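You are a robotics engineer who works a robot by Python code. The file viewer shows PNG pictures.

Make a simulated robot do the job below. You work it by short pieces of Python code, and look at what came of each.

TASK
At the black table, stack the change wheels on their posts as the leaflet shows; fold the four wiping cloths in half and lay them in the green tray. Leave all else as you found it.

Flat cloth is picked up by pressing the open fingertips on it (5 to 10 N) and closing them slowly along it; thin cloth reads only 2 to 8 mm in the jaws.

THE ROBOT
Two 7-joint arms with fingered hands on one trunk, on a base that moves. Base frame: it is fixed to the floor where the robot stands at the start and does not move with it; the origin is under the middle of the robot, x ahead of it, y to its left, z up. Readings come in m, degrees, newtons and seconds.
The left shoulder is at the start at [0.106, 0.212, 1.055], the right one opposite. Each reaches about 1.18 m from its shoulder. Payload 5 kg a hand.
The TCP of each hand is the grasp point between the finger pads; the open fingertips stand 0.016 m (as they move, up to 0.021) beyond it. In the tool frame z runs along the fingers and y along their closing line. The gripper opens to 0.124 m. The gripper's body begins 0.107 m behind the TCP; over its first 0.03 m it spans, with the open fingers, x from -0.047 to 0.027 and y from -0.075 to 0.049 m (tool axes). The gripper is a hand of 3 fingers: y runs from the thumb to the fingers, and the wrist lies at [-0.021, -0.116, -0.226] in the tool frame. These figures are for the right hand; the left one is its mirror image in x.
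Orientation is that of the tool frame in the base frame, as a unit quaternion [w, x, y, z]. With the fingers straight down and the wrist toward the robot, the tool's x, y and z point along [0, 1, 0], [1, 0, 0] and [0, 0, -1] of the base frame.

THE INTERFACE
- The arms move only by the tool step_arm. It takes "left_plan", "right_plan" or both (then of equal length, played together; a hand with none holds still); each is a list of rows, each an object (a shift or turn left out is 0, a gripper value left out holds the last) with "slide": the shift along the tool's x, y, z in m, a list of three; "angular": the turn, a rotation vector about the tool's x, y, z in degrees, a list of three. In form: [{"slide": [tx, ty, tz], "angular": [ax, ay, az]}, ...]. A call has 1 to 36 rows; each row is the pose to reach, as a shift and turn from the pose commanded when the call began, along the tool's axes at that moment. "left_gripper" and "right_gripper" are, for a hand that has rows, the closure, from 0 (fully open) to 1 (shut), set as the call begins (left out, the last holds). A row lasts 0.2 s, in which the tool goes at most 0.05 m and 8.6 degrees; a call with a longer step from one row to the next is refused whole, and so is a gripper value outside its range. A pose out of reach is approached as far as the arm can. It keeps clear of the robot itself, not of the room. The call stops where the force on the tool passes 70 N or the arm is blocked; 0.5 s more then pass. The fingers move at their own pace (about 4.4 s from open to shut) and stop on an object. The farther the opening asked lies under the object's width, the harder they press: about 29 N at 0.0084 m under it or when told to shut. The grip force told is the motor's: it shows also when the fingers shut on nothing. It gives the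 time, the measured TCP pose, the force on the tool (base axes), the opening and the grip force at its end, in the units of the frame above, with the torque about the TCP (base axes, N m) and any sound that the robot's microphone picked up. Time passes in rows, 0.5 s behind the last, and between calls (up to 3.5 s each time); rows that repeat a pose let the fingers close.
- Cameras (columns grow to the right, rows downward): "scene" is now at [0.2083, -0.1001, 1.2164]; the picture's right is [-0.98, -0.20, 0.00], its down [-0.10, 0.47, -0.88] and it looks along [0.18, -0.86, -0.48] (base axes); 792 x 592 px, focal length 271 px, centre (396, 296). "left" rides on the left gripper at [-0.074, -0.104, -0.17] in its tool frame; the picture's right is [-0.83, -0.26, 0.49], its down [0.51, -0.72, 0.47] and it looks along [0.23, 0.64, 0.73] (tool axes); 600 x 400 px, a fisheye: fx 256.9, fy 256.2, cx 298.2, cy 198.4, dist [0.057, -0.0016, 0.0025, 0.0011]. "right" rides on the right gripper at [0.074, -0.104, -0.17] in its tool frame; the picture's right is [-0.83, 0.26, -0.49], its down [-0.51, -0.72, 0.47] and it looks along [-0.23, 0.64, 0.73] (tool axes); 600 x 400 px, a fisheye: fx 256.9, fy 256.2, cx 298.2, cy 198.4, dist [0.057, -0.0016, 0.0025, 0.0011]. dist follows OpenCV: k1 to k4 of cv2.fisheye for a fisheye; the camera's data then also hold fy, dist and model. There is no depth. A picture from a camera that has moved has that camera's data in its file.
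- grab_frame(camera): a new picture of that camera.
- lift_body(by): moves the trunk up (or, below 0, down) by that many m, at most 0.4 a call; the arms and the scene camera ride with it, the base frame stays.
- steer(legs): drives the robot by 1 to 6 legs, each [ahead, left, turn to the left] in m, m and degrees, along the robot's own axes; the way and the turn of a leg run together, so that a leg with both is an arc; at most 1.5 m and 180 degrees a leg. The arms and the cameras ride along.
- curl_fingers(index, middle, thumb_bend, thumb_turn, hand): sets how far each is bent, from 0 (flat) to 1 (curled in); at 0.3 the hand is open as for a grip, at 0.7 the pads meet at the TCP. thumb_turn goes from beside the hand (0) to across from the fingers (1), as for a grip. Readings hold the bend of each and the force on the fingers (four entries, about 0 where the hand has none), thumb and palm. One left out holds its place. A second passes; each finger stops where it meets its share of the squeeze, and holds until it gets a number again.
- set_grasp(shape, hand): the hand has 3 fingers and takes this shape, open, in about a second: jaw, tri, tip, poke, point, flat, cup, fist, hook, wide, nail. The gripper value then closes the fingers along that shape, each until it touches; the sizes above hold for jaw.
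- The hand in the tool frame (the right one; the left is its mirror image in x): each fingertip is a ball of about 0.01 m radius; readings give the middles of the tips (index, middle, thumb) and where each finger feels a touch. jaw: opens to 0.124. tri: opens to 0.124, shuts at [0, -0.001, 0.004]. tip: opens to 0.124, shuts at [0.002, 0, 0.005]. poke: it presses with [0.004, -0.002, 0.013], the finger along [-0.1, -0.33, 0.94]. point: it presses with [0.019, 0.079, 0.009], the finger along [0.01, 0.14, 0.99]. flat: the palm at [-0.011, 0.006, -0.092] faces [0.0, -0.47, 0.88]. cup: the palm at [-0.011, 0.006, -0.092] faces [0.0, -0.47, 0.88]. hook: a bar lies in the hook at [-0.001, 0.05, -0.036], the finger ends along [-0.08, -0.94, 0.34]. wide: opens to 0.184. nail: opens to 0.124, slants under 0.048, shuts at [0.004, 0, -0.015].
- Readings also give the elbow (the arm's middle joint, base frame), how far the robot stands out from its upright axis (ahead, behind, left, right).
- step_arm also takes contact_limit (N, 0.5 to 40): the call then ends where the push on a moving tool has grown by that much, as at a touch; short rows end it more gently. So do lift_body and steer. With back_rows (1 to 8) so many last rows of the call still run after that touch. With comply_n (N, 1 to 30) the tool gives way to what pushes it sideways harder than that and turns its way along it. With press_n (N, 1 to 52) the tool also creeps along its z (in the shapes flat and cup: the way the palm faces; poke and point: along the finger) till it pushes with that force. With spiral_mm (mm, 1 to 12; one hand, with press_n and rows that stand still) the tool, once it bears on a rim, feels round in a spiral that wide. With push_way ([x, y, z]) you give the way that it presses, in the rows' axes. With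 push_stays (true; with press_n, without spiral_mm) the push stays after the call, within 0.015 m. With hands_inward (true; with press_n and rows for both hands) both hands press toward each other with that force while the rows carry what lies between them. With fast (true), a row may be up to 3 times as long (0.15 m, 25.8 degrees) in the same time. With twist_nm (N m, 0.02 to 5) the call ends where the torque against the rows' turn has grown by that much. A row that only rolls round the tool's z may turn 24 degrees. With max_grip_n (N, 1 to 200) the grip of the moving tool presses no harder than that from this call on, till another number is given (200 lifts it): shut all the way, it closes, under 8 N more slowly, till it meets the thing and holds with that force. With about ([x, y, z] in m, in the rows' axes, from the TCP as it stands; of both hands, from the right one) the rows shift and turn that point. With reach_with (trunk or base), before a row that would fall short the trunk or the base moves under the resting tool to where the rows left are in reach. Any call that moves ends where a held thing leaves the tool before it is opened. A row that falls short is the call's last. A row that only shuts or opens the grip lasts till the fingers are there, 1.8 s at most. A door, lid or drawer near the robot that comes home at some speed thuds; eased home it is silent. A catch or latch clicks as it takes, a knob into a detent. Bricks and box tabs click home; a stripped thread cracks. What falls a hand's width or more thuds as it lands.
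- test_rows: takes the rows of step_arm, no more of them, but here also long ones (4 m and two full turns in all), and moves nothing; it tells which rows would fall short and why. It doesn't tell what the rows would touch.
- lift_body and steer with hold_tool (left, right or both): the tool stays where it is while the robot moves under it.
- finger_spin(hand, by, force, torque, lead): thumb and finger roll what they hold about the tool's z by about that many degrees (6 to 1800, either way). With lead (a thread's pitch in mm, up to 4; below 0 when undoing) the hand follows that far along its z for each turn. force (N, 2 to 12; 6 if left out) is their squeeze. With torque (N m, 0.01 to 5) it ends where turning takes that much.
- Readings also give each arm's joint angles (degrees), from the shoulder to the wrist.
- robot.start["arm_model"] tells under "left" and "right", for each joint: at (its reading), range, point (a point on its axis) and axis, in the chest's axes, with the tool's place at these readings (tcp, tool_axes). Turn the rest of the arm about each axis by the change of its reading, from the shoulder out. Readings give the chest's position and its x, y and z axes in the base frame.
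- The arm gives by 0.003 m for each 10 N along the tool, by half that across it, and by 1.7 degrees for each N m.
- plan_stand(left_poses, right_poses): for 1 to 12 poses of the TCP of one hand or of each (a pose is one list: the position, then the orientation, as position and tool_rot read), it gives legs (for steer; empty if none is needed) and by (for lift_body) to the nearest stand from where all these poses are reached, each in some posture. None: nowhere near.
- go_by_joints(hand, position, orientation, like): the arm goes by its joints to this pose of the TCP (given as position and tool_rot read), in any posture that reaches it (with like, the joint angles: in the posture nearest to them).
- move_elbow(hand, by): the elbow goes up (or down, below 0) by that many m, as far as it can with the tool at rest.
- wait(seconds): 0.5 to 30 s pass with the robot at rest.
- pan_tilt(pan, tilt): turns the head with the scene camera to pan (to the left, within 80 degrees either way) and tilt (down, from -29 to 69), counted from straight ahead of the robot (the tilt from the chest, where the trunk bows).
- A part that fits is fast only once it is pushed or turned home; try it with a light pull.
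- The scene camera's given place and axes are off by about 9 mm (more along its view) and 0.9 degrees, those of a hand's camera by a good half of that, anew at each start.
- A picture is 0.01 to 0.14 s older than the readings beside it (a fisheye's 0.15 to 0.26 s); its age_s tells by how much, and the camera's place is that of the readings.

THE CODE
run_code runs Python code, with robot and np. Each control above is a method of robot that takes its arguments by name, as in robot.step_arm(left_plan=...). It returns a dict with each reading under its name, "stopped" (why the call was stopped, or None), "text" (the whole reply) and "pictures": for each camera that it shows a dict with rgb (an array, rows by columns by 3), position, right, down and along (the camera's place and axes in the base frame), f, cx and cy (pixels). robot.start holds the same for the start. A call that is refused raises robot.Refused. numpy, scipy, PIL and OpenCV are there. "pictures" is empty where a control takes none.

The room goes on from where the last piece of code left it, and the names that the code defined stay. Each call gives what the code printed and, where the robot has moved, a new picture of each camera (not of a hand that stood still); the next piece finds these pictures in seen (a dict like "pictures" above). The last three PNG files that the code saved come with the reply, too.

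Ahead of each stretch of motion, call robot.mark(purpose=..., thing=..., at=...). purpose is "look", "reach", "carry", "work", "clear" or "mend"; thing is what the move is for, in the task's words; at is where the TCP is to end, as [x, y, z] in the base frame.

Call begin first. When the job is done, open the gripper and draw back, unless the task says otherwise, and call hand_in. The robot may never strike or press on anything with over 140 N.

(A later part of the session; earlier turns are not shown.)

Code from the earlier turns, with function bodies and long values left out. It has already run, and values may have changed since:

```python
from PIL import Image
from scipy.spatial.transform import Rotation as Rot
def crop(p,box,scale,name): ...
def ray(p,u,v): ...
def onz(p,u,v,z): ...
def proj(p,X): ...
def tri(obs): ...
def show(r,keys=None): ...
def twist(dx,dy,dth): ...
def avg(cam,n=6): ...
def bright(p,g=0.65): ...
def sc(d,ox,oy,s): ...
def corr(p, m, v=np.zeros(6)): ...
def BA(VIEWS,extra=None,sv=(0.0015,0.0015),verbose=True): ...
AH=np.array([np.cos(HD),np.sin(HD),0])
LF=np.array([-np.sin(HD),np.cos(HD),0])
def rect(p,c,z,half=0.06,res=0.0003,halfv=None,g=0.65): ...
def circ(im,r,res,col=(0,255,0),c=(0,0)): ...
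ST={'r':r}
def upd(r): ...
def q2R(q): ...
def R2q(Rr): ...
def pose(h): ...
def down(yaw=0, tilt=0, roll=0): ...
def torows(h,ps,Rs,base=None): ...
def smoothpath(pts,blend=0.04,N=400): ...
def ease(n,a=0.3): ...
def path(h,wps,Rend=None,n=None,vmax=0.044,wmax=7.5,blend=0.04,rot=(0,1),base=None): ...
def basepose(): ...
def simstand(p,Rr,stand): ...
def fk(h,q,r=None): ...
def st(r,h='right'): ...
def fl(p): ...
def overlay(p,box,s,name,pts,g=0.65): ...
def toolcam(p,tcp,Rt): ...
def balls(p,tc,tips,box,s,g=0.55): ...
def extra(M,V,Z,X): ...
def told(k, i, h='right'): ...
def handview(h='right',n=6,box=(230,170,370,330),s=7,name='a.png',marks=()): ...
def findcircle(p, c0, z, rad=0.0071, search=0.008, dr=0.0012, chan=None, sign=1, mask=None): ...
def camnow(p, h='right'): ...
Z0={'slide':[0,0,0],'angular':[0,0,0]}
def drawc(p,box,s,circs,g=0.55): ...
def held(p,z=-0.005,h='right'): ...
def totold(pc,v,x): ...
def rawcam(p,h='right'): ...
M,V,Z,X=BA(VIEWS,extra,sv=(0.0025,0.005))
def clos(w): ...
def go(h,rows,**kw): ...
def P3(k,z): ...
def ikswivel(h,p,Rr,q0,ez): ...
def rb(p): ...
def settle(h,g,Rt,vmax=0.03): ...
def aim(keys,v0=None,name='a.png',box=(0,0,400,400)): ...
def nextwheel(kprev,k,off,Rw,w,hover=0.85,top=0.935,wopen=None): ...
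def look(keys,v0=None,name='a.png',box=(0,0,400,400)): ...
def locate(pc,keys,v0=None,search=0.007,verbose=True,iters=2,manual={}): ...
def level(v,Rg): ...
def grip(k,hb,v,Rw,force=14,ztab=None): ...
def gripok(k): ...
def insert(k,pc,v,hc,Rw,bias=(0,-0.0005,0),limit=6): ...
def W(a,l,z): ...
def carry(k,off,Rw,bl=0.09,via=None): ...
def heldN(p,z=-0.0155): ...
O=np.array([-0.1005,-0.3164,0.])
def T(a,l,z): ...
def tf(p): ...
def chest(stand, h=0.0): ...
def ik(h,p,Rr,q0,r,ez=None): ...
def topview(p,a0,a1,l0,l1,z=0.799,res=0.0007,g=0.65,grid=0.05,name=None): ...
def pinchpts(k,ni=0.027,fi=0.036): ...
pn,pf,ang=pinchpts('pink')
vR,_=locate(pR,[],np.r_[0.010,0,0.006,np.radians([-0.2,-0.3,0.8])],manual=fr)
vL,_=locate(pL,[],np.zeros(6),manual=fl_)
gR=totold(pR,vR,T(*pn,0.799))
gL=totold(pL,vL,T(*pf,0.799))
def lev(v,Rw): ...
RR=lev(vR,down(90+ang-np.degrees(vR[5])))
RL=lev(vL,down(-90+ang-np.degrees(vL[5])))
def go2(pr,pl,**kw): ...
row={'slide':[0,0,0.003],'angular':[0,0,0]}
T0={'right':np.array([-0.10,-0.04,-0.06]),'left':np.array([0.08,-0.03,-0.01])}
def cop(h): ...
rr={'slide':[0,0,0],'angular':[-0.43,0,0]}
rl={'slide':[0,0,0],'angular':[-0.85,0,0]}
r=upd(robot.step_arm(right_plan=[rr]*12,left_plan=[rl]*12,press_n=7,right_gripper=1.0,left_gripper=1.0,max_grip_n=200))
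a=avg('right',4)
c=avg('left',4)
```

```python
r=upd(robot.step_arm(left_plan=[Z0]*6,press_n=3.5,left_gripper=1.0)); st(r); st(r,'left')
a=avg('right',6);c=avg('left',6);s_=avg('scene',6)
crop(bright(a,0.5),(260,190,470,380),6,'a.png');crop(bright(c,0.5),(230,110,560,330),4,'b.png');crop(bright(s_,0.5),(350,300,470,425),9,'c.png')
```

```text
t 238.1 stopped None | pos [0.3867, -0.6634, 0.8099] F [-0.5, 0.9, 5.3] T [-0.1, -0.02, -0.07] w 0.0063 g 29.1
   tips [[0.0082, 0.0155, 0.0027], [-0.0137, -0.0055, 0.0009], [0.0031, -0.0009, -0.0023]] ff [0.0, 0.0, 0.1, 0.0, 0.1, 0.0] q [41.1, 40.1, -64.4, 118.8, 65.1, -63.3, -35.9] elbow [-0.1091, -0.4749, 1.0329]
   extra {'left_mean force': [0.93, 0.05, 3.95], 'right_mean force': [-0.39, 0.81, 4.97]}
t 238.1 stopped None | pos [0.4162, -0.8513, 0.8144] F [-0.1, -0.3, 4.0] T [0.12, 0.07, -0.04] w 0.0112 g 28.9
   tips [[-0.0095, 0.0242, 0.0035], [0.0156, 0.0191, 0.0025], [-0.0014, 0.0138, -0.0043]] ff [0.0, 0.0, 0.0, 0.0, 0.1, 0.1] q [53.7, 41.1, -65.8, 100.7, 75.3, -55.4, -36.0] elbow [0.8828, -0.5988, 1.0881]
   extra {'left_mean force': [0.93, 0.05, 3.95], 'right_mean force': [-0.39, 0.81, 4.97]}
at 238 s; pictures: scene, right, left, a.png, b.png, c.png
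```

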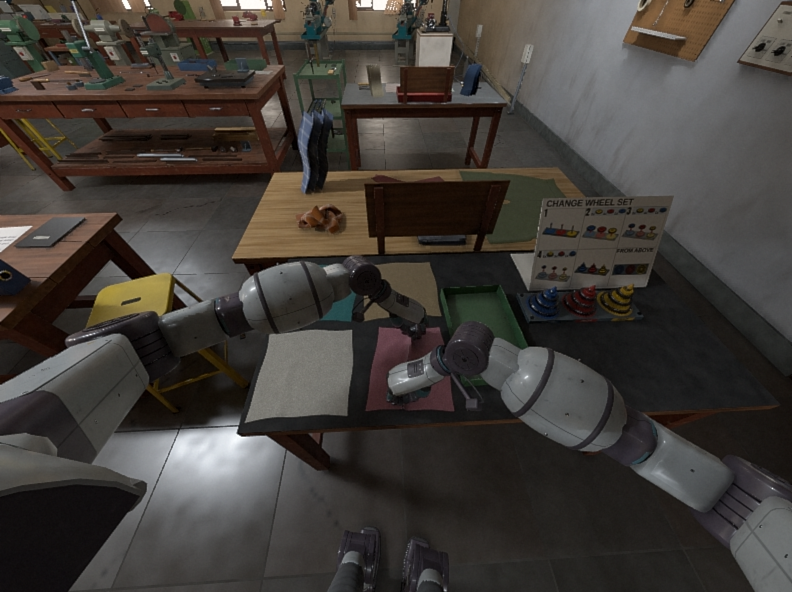

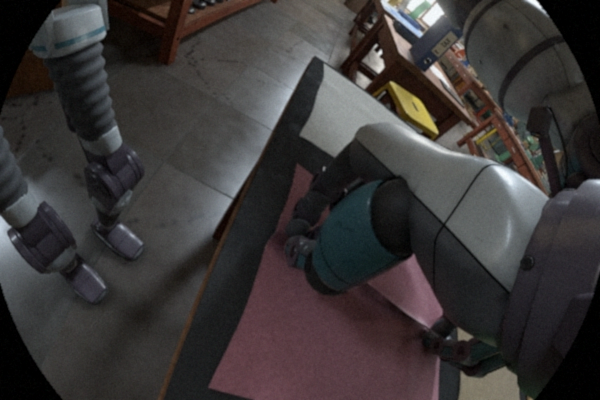

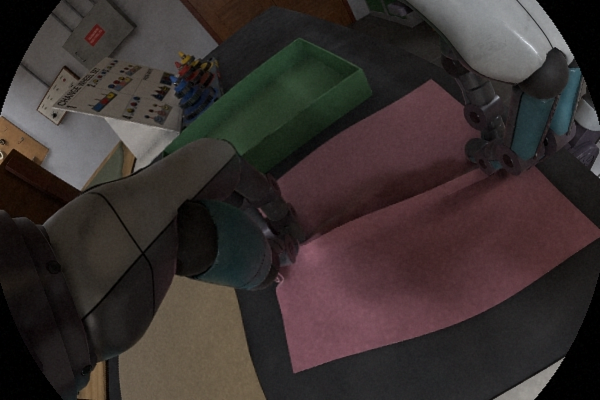

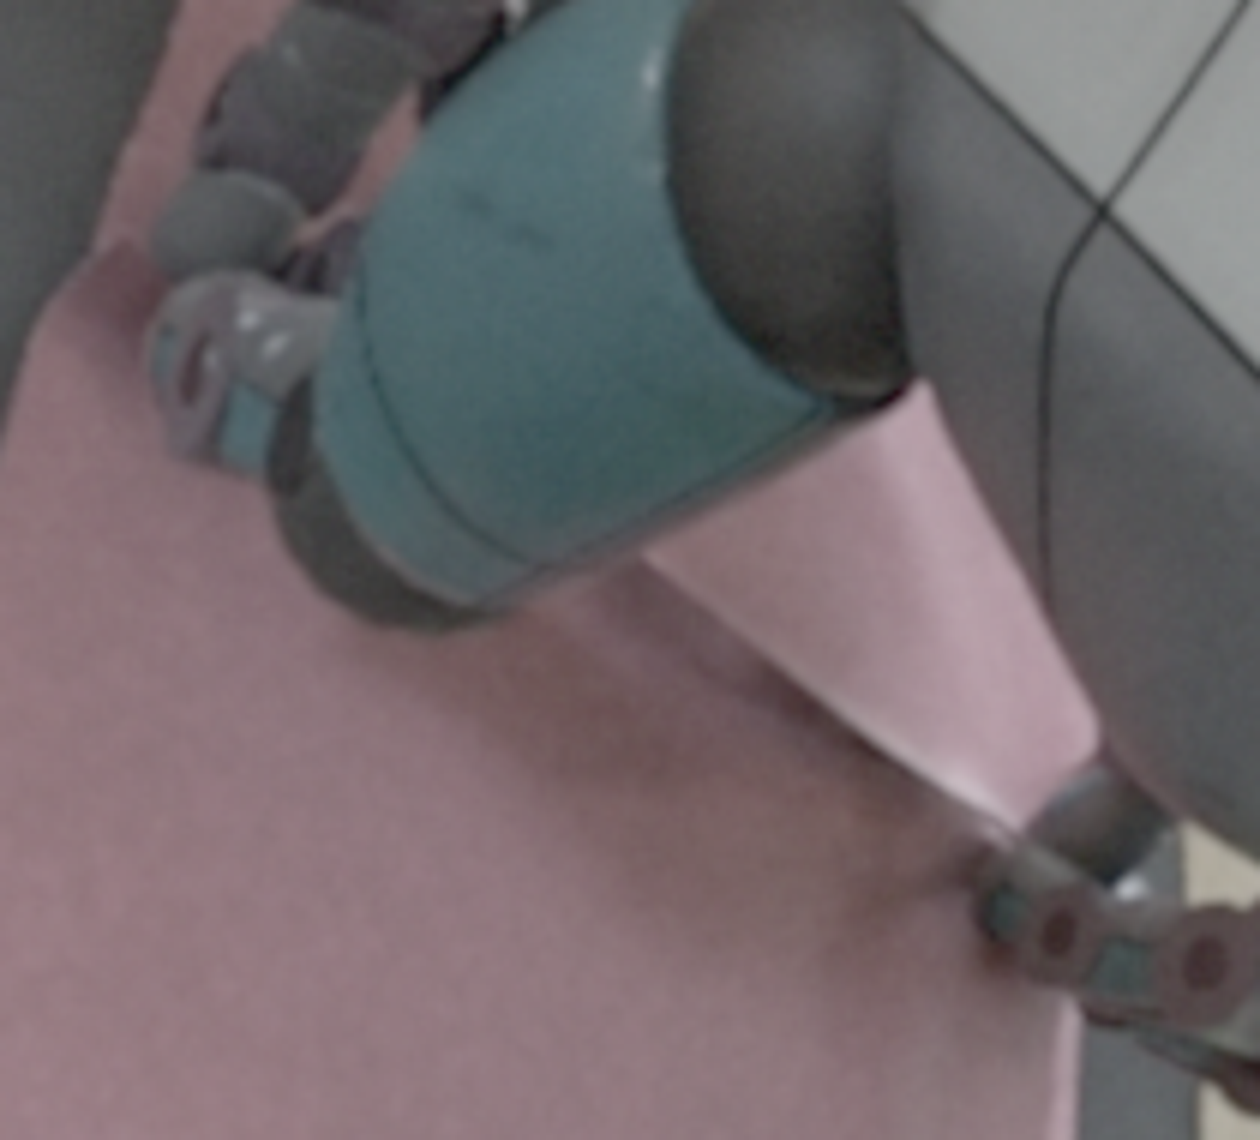

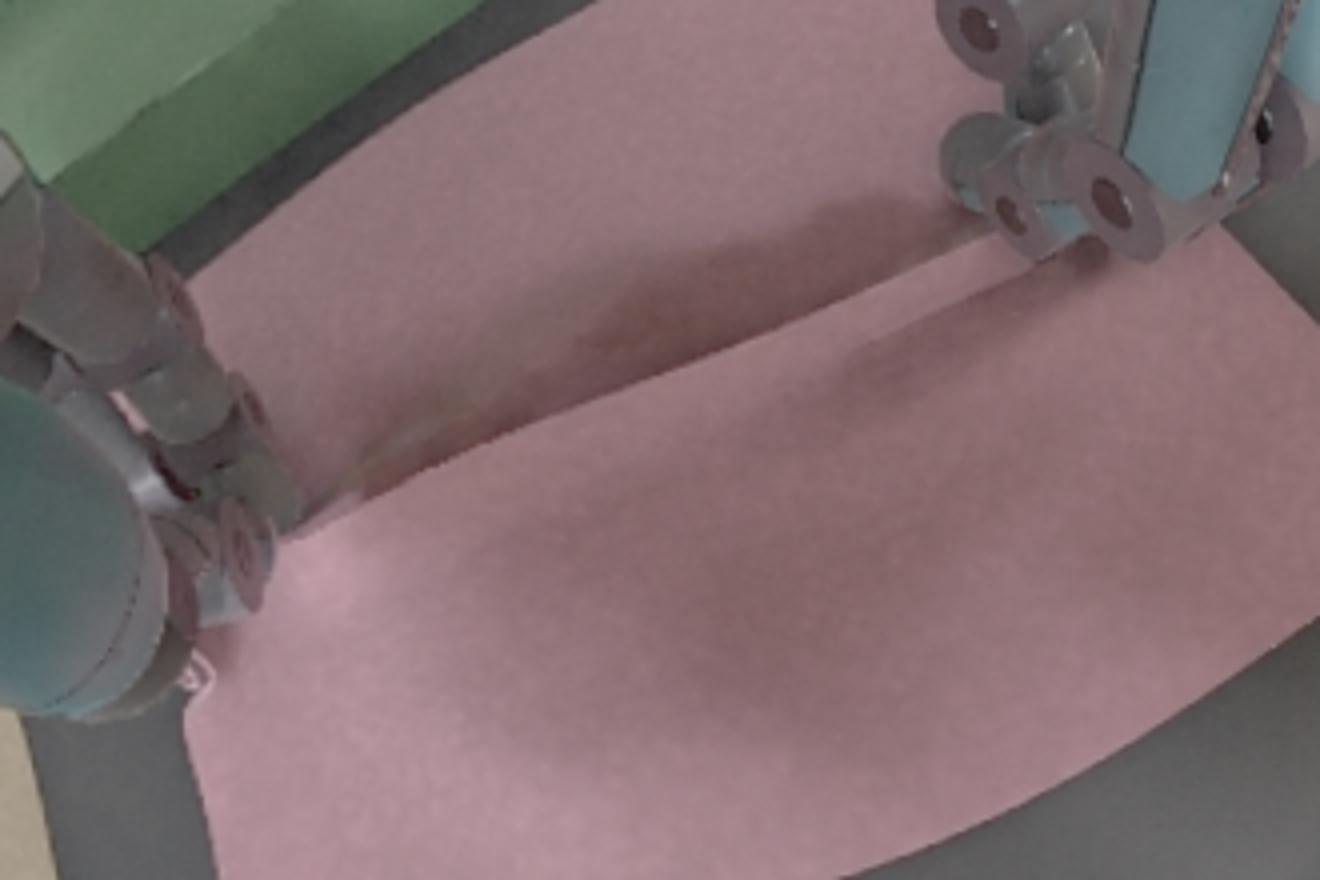

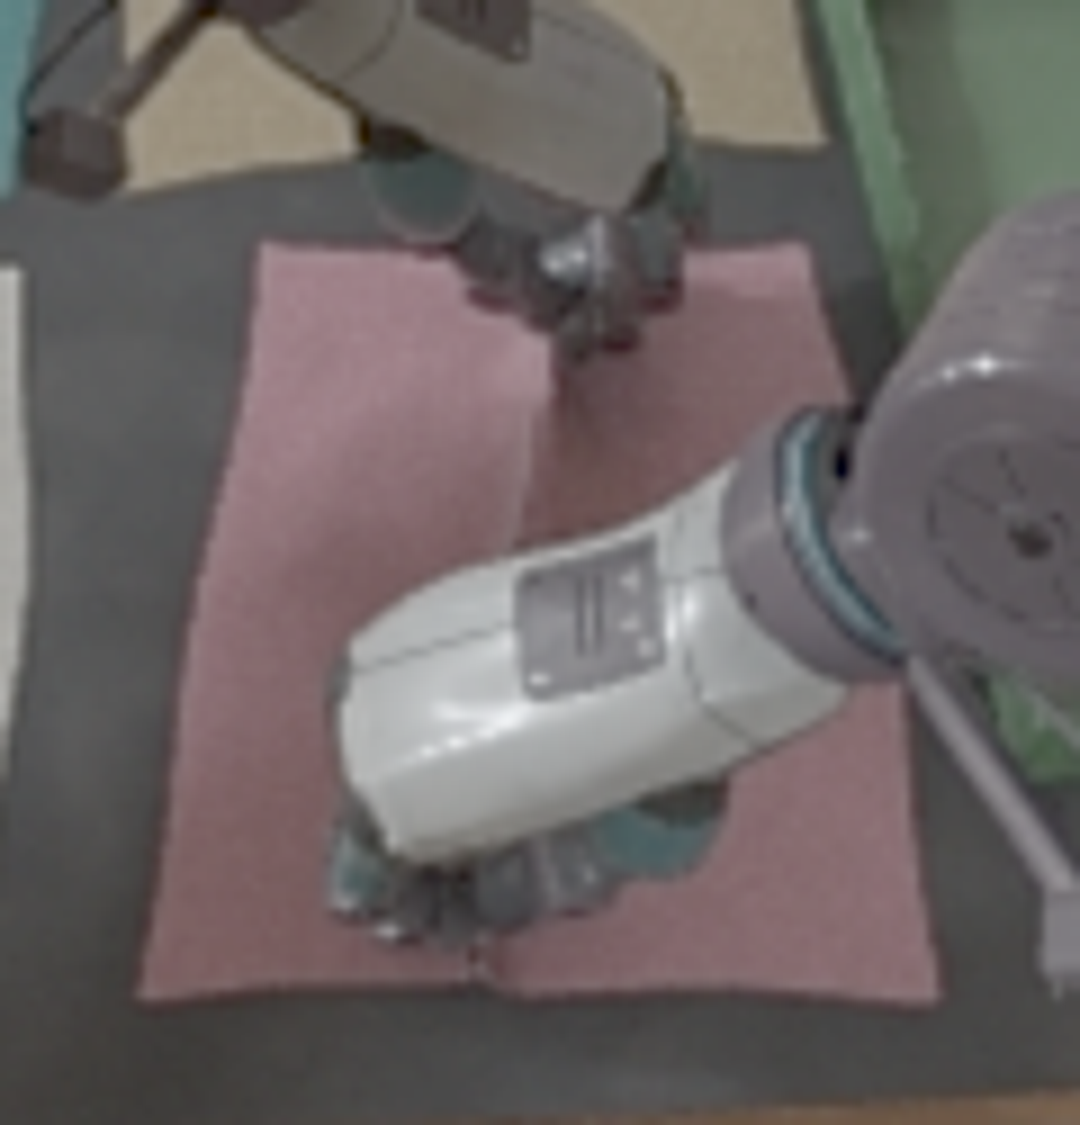

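```python
robot.mark(purpose='work',thing='pink wiping cloth',at=fl(pose('right')[0]+[0,0,0.16]))
pr0,_=pose('right'); pl0,_=pose('left')
r=go2(path('right',[pr0+[0,0,0.05]],n=6),path('left',[pl0+[0,0,0.05]+0.005*LF],n=6))
a=avg('right',6);c=avg('left',6);s_=avg('scene',6)
crop(bright(a,0.5),(170,150,470,400),4.4,'a.png');crop(bright(c,0.5),(230,90,600,400),3.6,'b.png');crop(bright(s_,0.5),(350,290,470,425),8,'c.png')
```

```text
t 239.3 stopped stopped in row 4 (left hand): the held thing left the tool; the commanded pose is now the measured one | pos [0.3861, -0.6635, 0.8415] F [-0.4, 0.3, 0.5] T [-0.1, -0.01, -0.06] w 0.0063 g 28.9
   tips [[0.0082, 0.0155, 0.0027], [-0.0137, -0.0055, 0.0009], [0.0031, -0.0009, -0.0023]] ff [0.0, 0.0, 0.0, 0.0, 0.1, 0.1] q [42.6, 40.7, -63.3, 121.8, 66.0, -65.6, -33.3] elbow [-0.113, -0.483, 1.041]
   extra {'stopped in row 4 (left hand)': 'the held thing left the tool; the commanded pose is now the measured one'}
t 239.3 stopped stopped in row 4 (left hand): the held thing left the tool; the commanded pose is now the measured one | pos [0.4202, -0.8509, 0.8461] F [0.0, -0.3, 0.5] T [0.09, -0.07, -0.04] w 0.0032 g 0.0
   tips [[-0.008, 0.0257, 0.0068], [0.015, 0.0171, 0.0055], [-0.0003, 0.0008, 0.0029]] ff [0.0, 0.1, 0.0, 0.0, 0.1, 0.0] q [55.1, 42.3, -64.8, 103.6, 75.9, -57.6, -33.8] elbow [0.8911, -0.6012, 1.1]
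   extra {'stopped in row 4 (left hand)': 'the held thing left the tool; the commanded pose is now the measured one'}
at 239 s; pictures: scene, right, left, a.png, b.png, c.png
```

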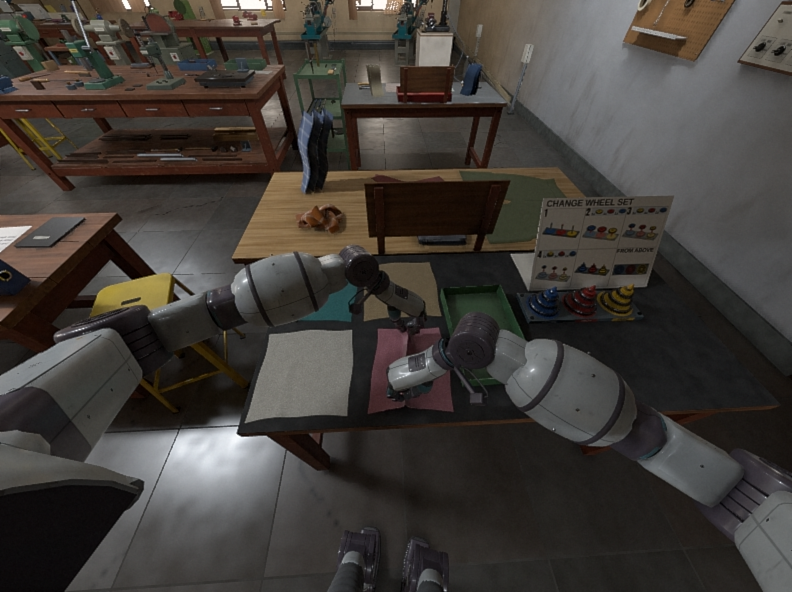

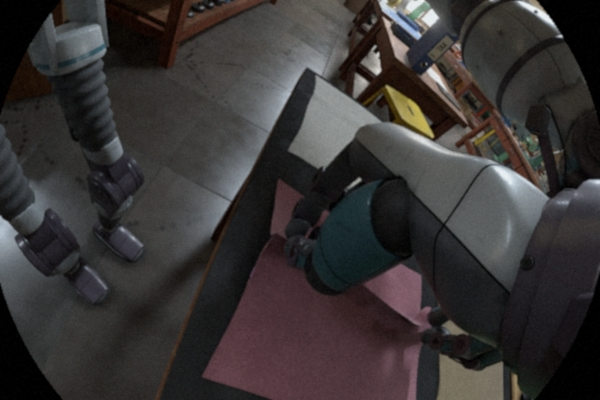

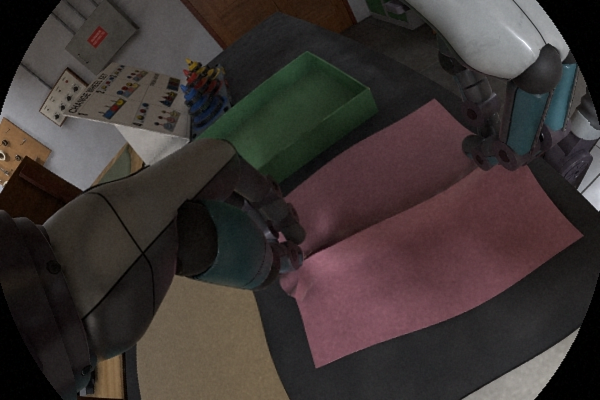

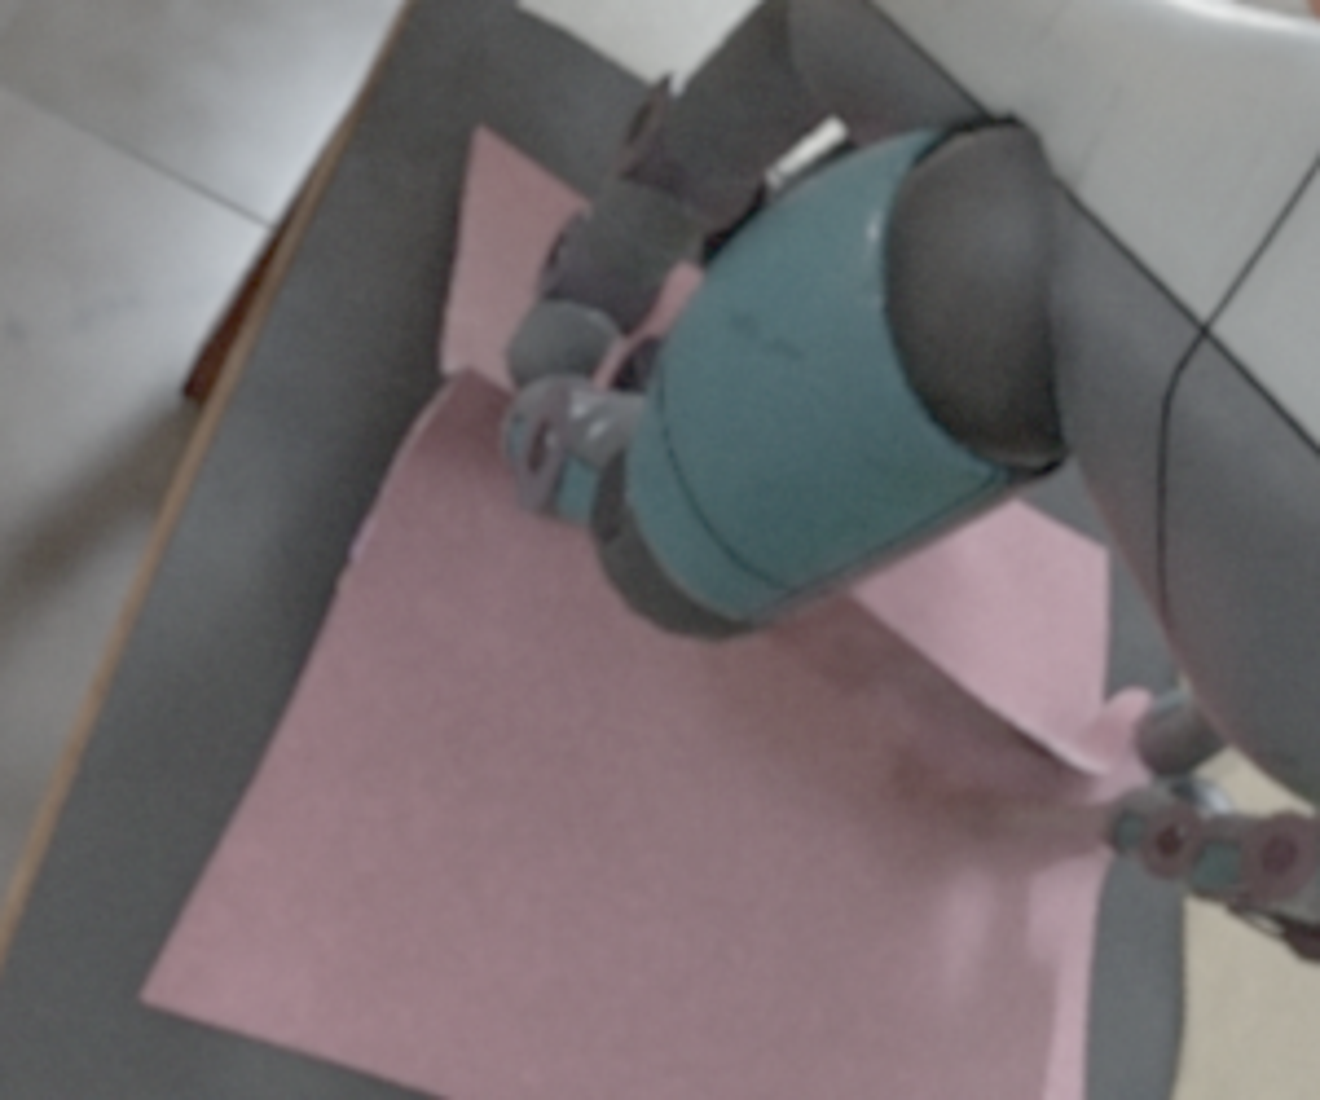

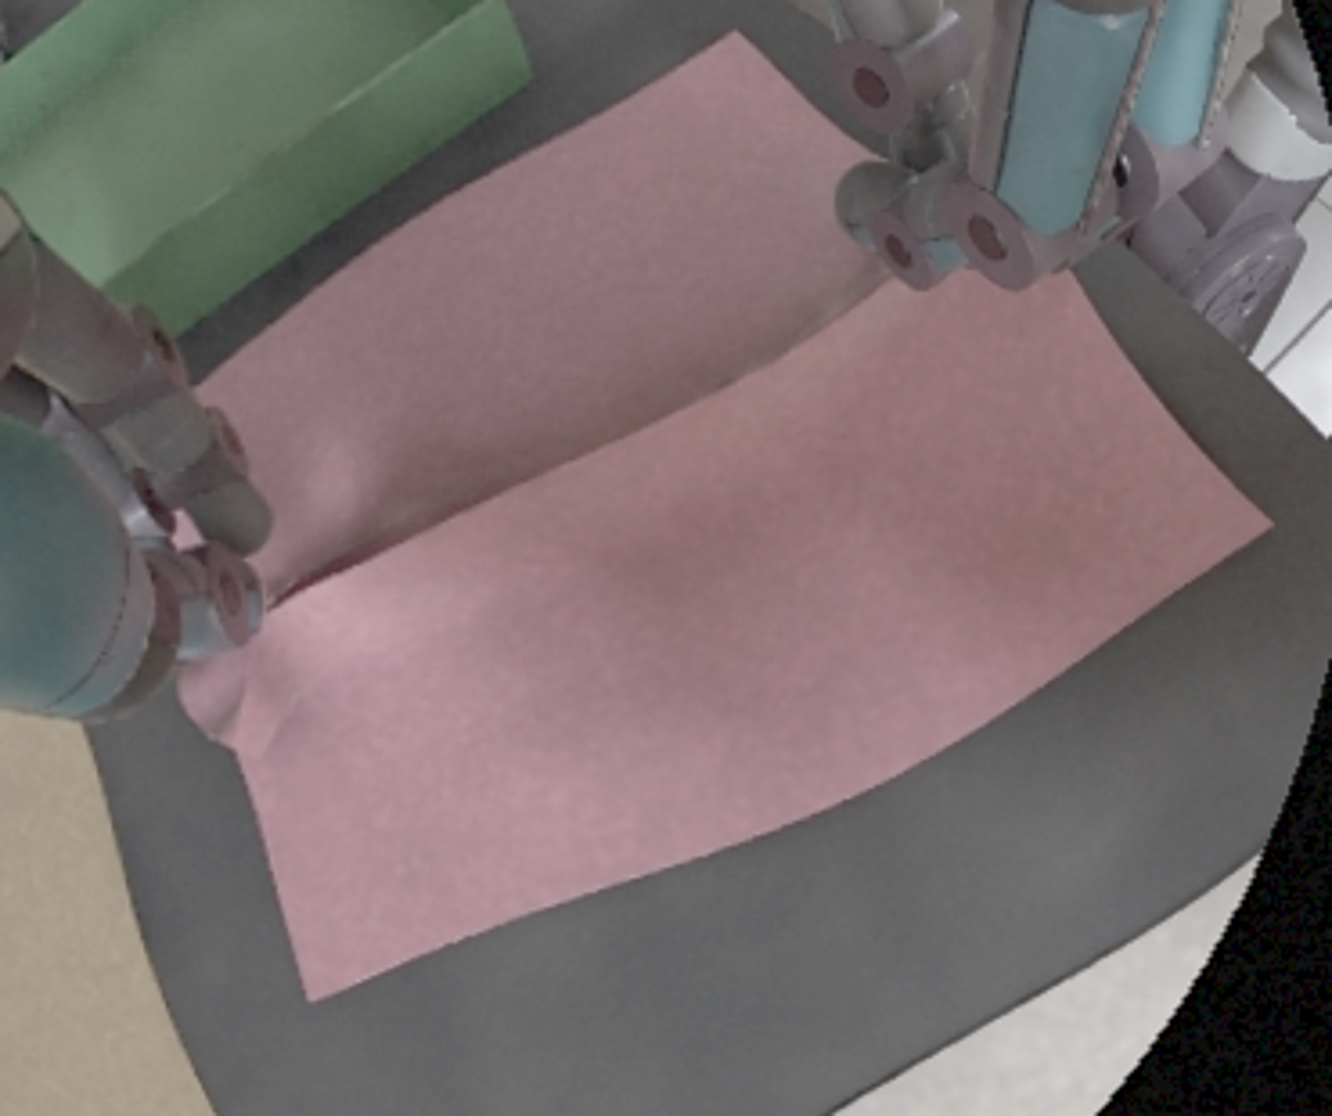

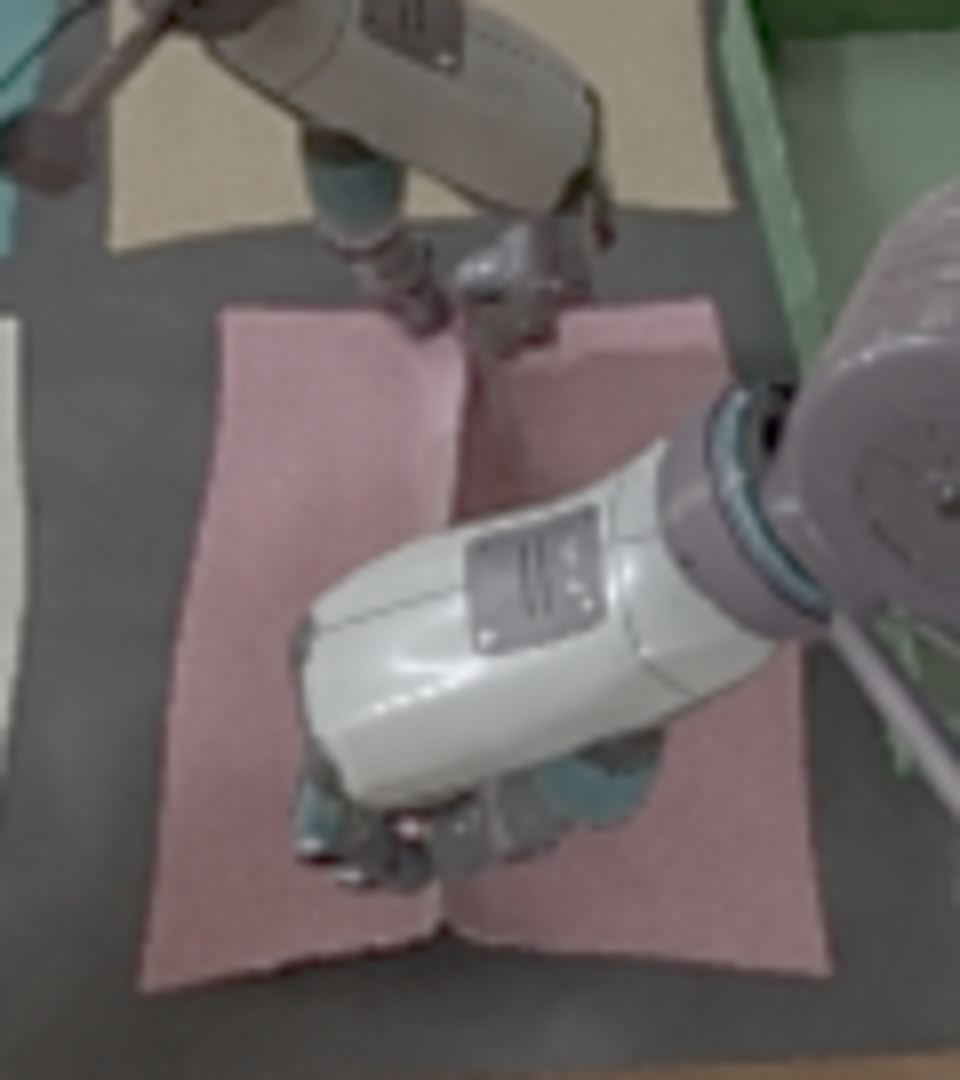

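```python
cR=corr(camnow(a,'right'),np.zeros(6),vR); cL=corr(camnow(c,'left'),np.zeros(6),vL); cS=corr(s_,M['scene'])
ims=[topview(q,0.36,0.68,0.28,0.60,res=0.0007) for q in(cS,cL,cR)]
Image.fromarray(np.hstack(ims)).save('a.png')
for h,v_ in(('right',vR),('left',vL)):
    t,Rt=pose(h); o=(cR if h=='right' else cL)['position']-v_[:3]
    for tp in ST['r'][h+'_fingertips']:
        x=t+Rt.apply(tp); print(h,tf(o+v_[:3]+Rot.from_rotvec(v_[3:]).apply(x-o)).round(3))
def crest(pa,la,pb,lb):
    # a line seen in two cameras: where the two planes meet
    N=[];D=[]
    for p_,l_ in((pa,la),(pb,lb)):
        n=np.cross(ray(p_,*l_[0]),ray(p_,*l_[1])); n/=np.linalg.norm(n); N.append(n); D.append(n@p_['position'])
    for a_ in(0.55,0.58,0.60,0.62): print(tf(np.linalg.solve(np.array(N+[AH]),D+[a_+O@AH])).round(3))
crest(cL,[(230+275/3.6,90+600/3.6),(230+500/3.6,90+492/3.6)],cR,[(170+960/4.4,150+675/4.4),(170+1090/4.4,150+768/4.4)])
```

```text
right [0.412 0.455 0.844]
right [0.432 0.433 0.846]
right [0.416 0.438 0.849]
left [0.602 0.406 0.839]
left [0.625 0.414 0.841]
left [0.611 0.431 0.844]
[0.55  0.431 0.828]
[0.58  0.427 0.825]
[0.6   0.423 0.823]
[0.62  0.42  0.821]
at 239 s; pictures: a.png
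```

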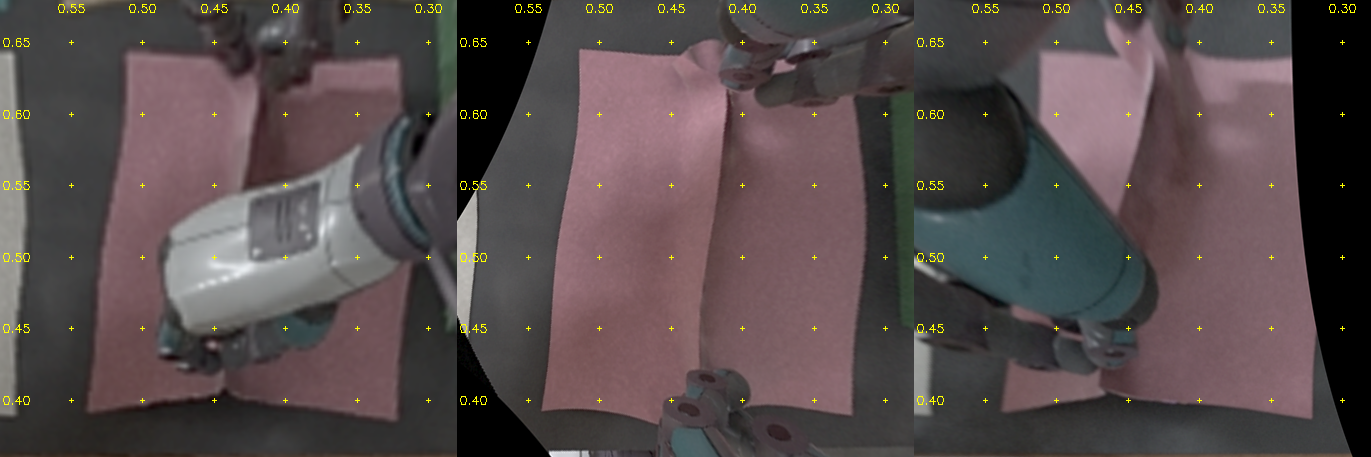

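```python
OFF={'right':gR-T(*pn,0.799),'left':gL-T(*pf,0.799)}
BAL={'right':RR*Rot.from_rotvec([np.radians(0.17),0,0]),'left':RL*Rot.from_rotvec([np.radians(0.75),0,0])}
ZT={'right':0.8105,'left':0.8136}
def TT(h,a,l,dz=0.): p=T(a,l,0)+OFF[h]; p[2]=ZT[h]+dz; return p
def tilt(Rw,deg): return Rw*Rot.from_rotvec([np.radians(deg),0,0])
robot.mark(purpose='mend',thing='pink wiping cloth',at=fl(TT('left',0.604,0.423)))
pr0,_=pose('right'); pl0,_=pose('left')
r=go2(path('right',[np.r_[pr0[:2],ZT['right']+0.002]],n=7),path('left',[TT('left',0.604,0.423,0.028),TT('left',0.604,0.423,0.001)],BAL['left'],n=7,blend=0.005),left_gripper=clos(0.046))
r=go('right',path('right',[TT('right',0.421,0.426,0.003)],tilt(BAL['right'],-1.5),n=5),right_gripper=clos(0.056)); st(r)
def views(name='a.png',box=(0.36,0.68,0.28,0.60),z=0.799,n=4,res=0.0007):
    cR=corr(camnow(avg('right',n),'right'),np.zeros(6),vR); cL=corr(camnow(avg('left',n),'left'),np.zeros(6),vL); cS=corr(avg('scene',n),M['scene'])
    Image.fromarray(np.hstack([topview(q,*box,z=z,res=res) for q in(cS,cL,cR)])).save(name); return cS,cL,cR
cS,cL,cR=views()
```

```text
t 241.3 stopped None | pos [0.3856, -0.663, 0.8136] F [-0.7, 0.4, 2.5] T [-0.12, -0.02, -0.07] w 0.0057 g 29.3
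   tips [[0.009, 0.0136, 0.0037], [-0.0138, -0.0062, 0.0007], [0.003, 0.0012, -0.003]] ff [0.0, 0.0, 0.0, 0.1, 0.0, 0.1] q [41.2, 40.3, -64.2, 119.3, 65.1, -63.7, -35.5] elbow [-0.11, -0.4759, 1.0339]
t 241.3 stopped None | pos [0.4106, -0.844, 0.8147] F [0.1, -0.2, 0.4] T [0.08, -0.05, 0.0] w 0.0442 g 0.0
   tips [[-0.0085, 0.0332, 0.0045], [0.0153, 0.0338, 0.0047], [0.0006, -0.0336, 0.0033]] ff [0.0, 0.0, 0.0, 0.0, 0.0, 0.0] q [53.3, 40.8, -65.7, 101.7, 74.0, -55.7, -34.5] elbow [0.8809, -0.597, 1.0852]
t 242.8 stopped None | pos [0.3727, -0.666, 0.813] F [-0.1, 0.6, 0.5] T [-0.13, 0.05, -0.06] w 0.0554 g 0.1
   tips [[0.0078, 0.0381, 0.0046], [-0.0153, 0.038, 0.004], [0.0004, -0.0387, 0.0037]] ff [0.0, 0.1, 0.1, 0.1, 0.0, 0.0] q [40.8, 42.0, -63.4, 119.0, 67.4, -62.3, -38.0] elbow [-0.1209, -0.4689, 1.0399]
at 243 s; pictures: scene, right, left, a.png
```

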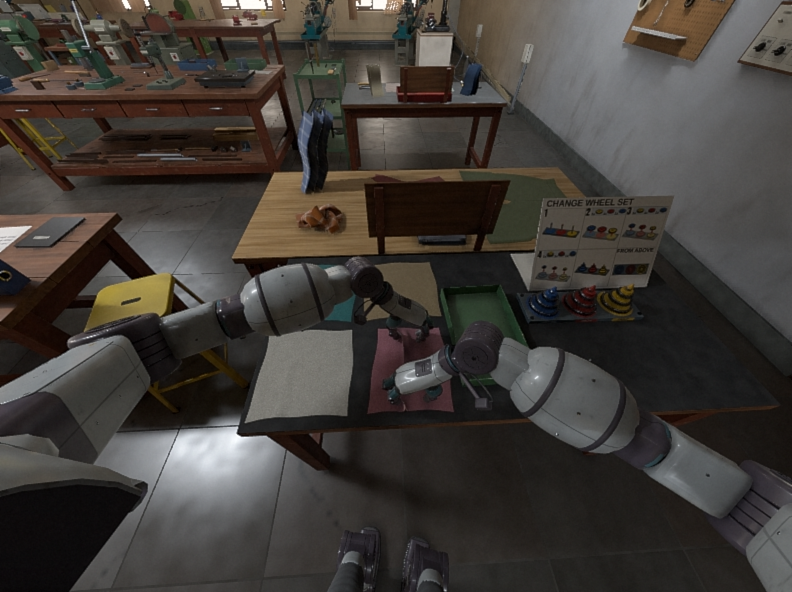

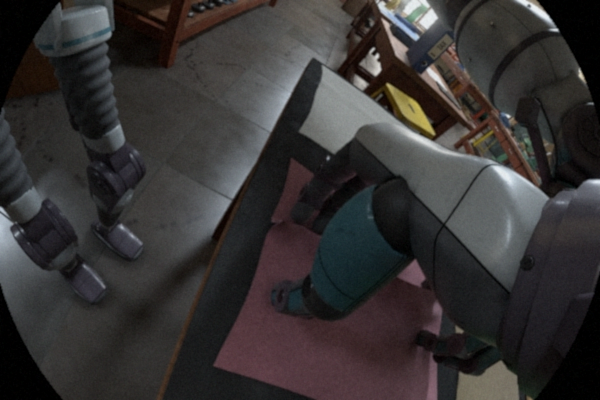

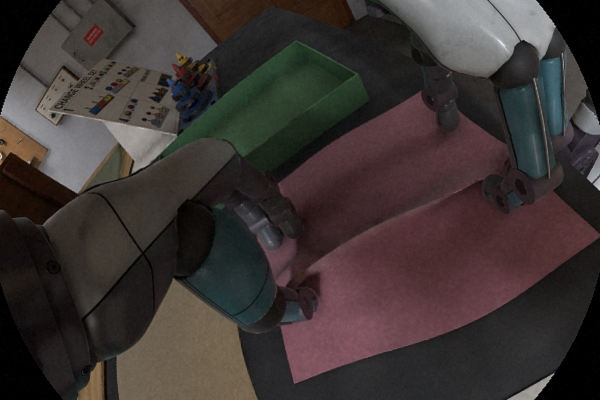

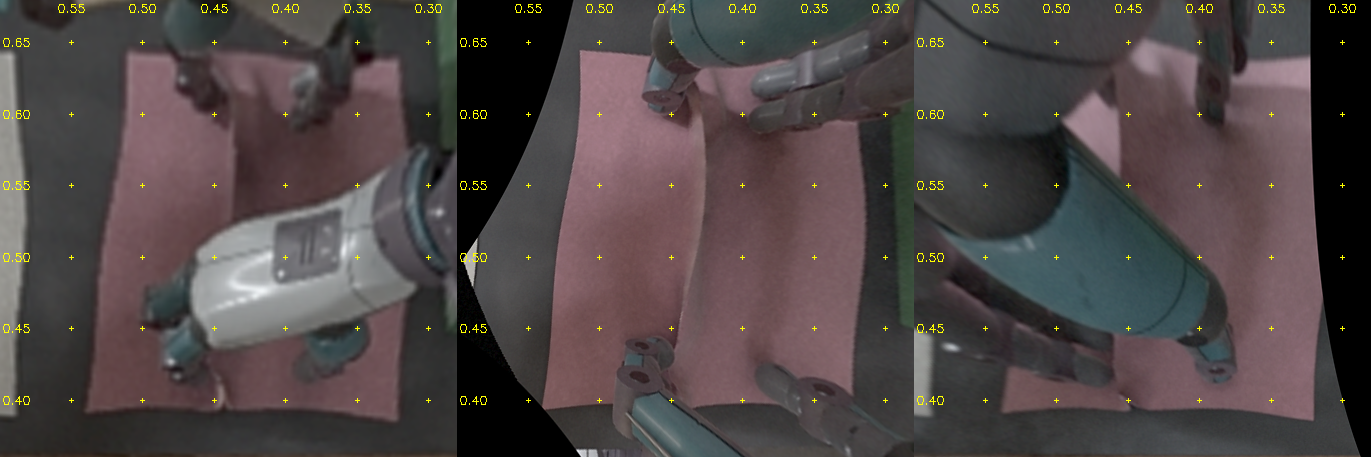

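```python
crop(bright(cR,0.5),(250,180,480,390),5.5,'a.png');crop(bright(cL,0.5),(240,130,560,400),4,'b.png');crop(bright(cS,0.5),(360,300,465,420),9,'c.png')
```

```text
at 243 s; pictures: a.png, b.png, c.png
```

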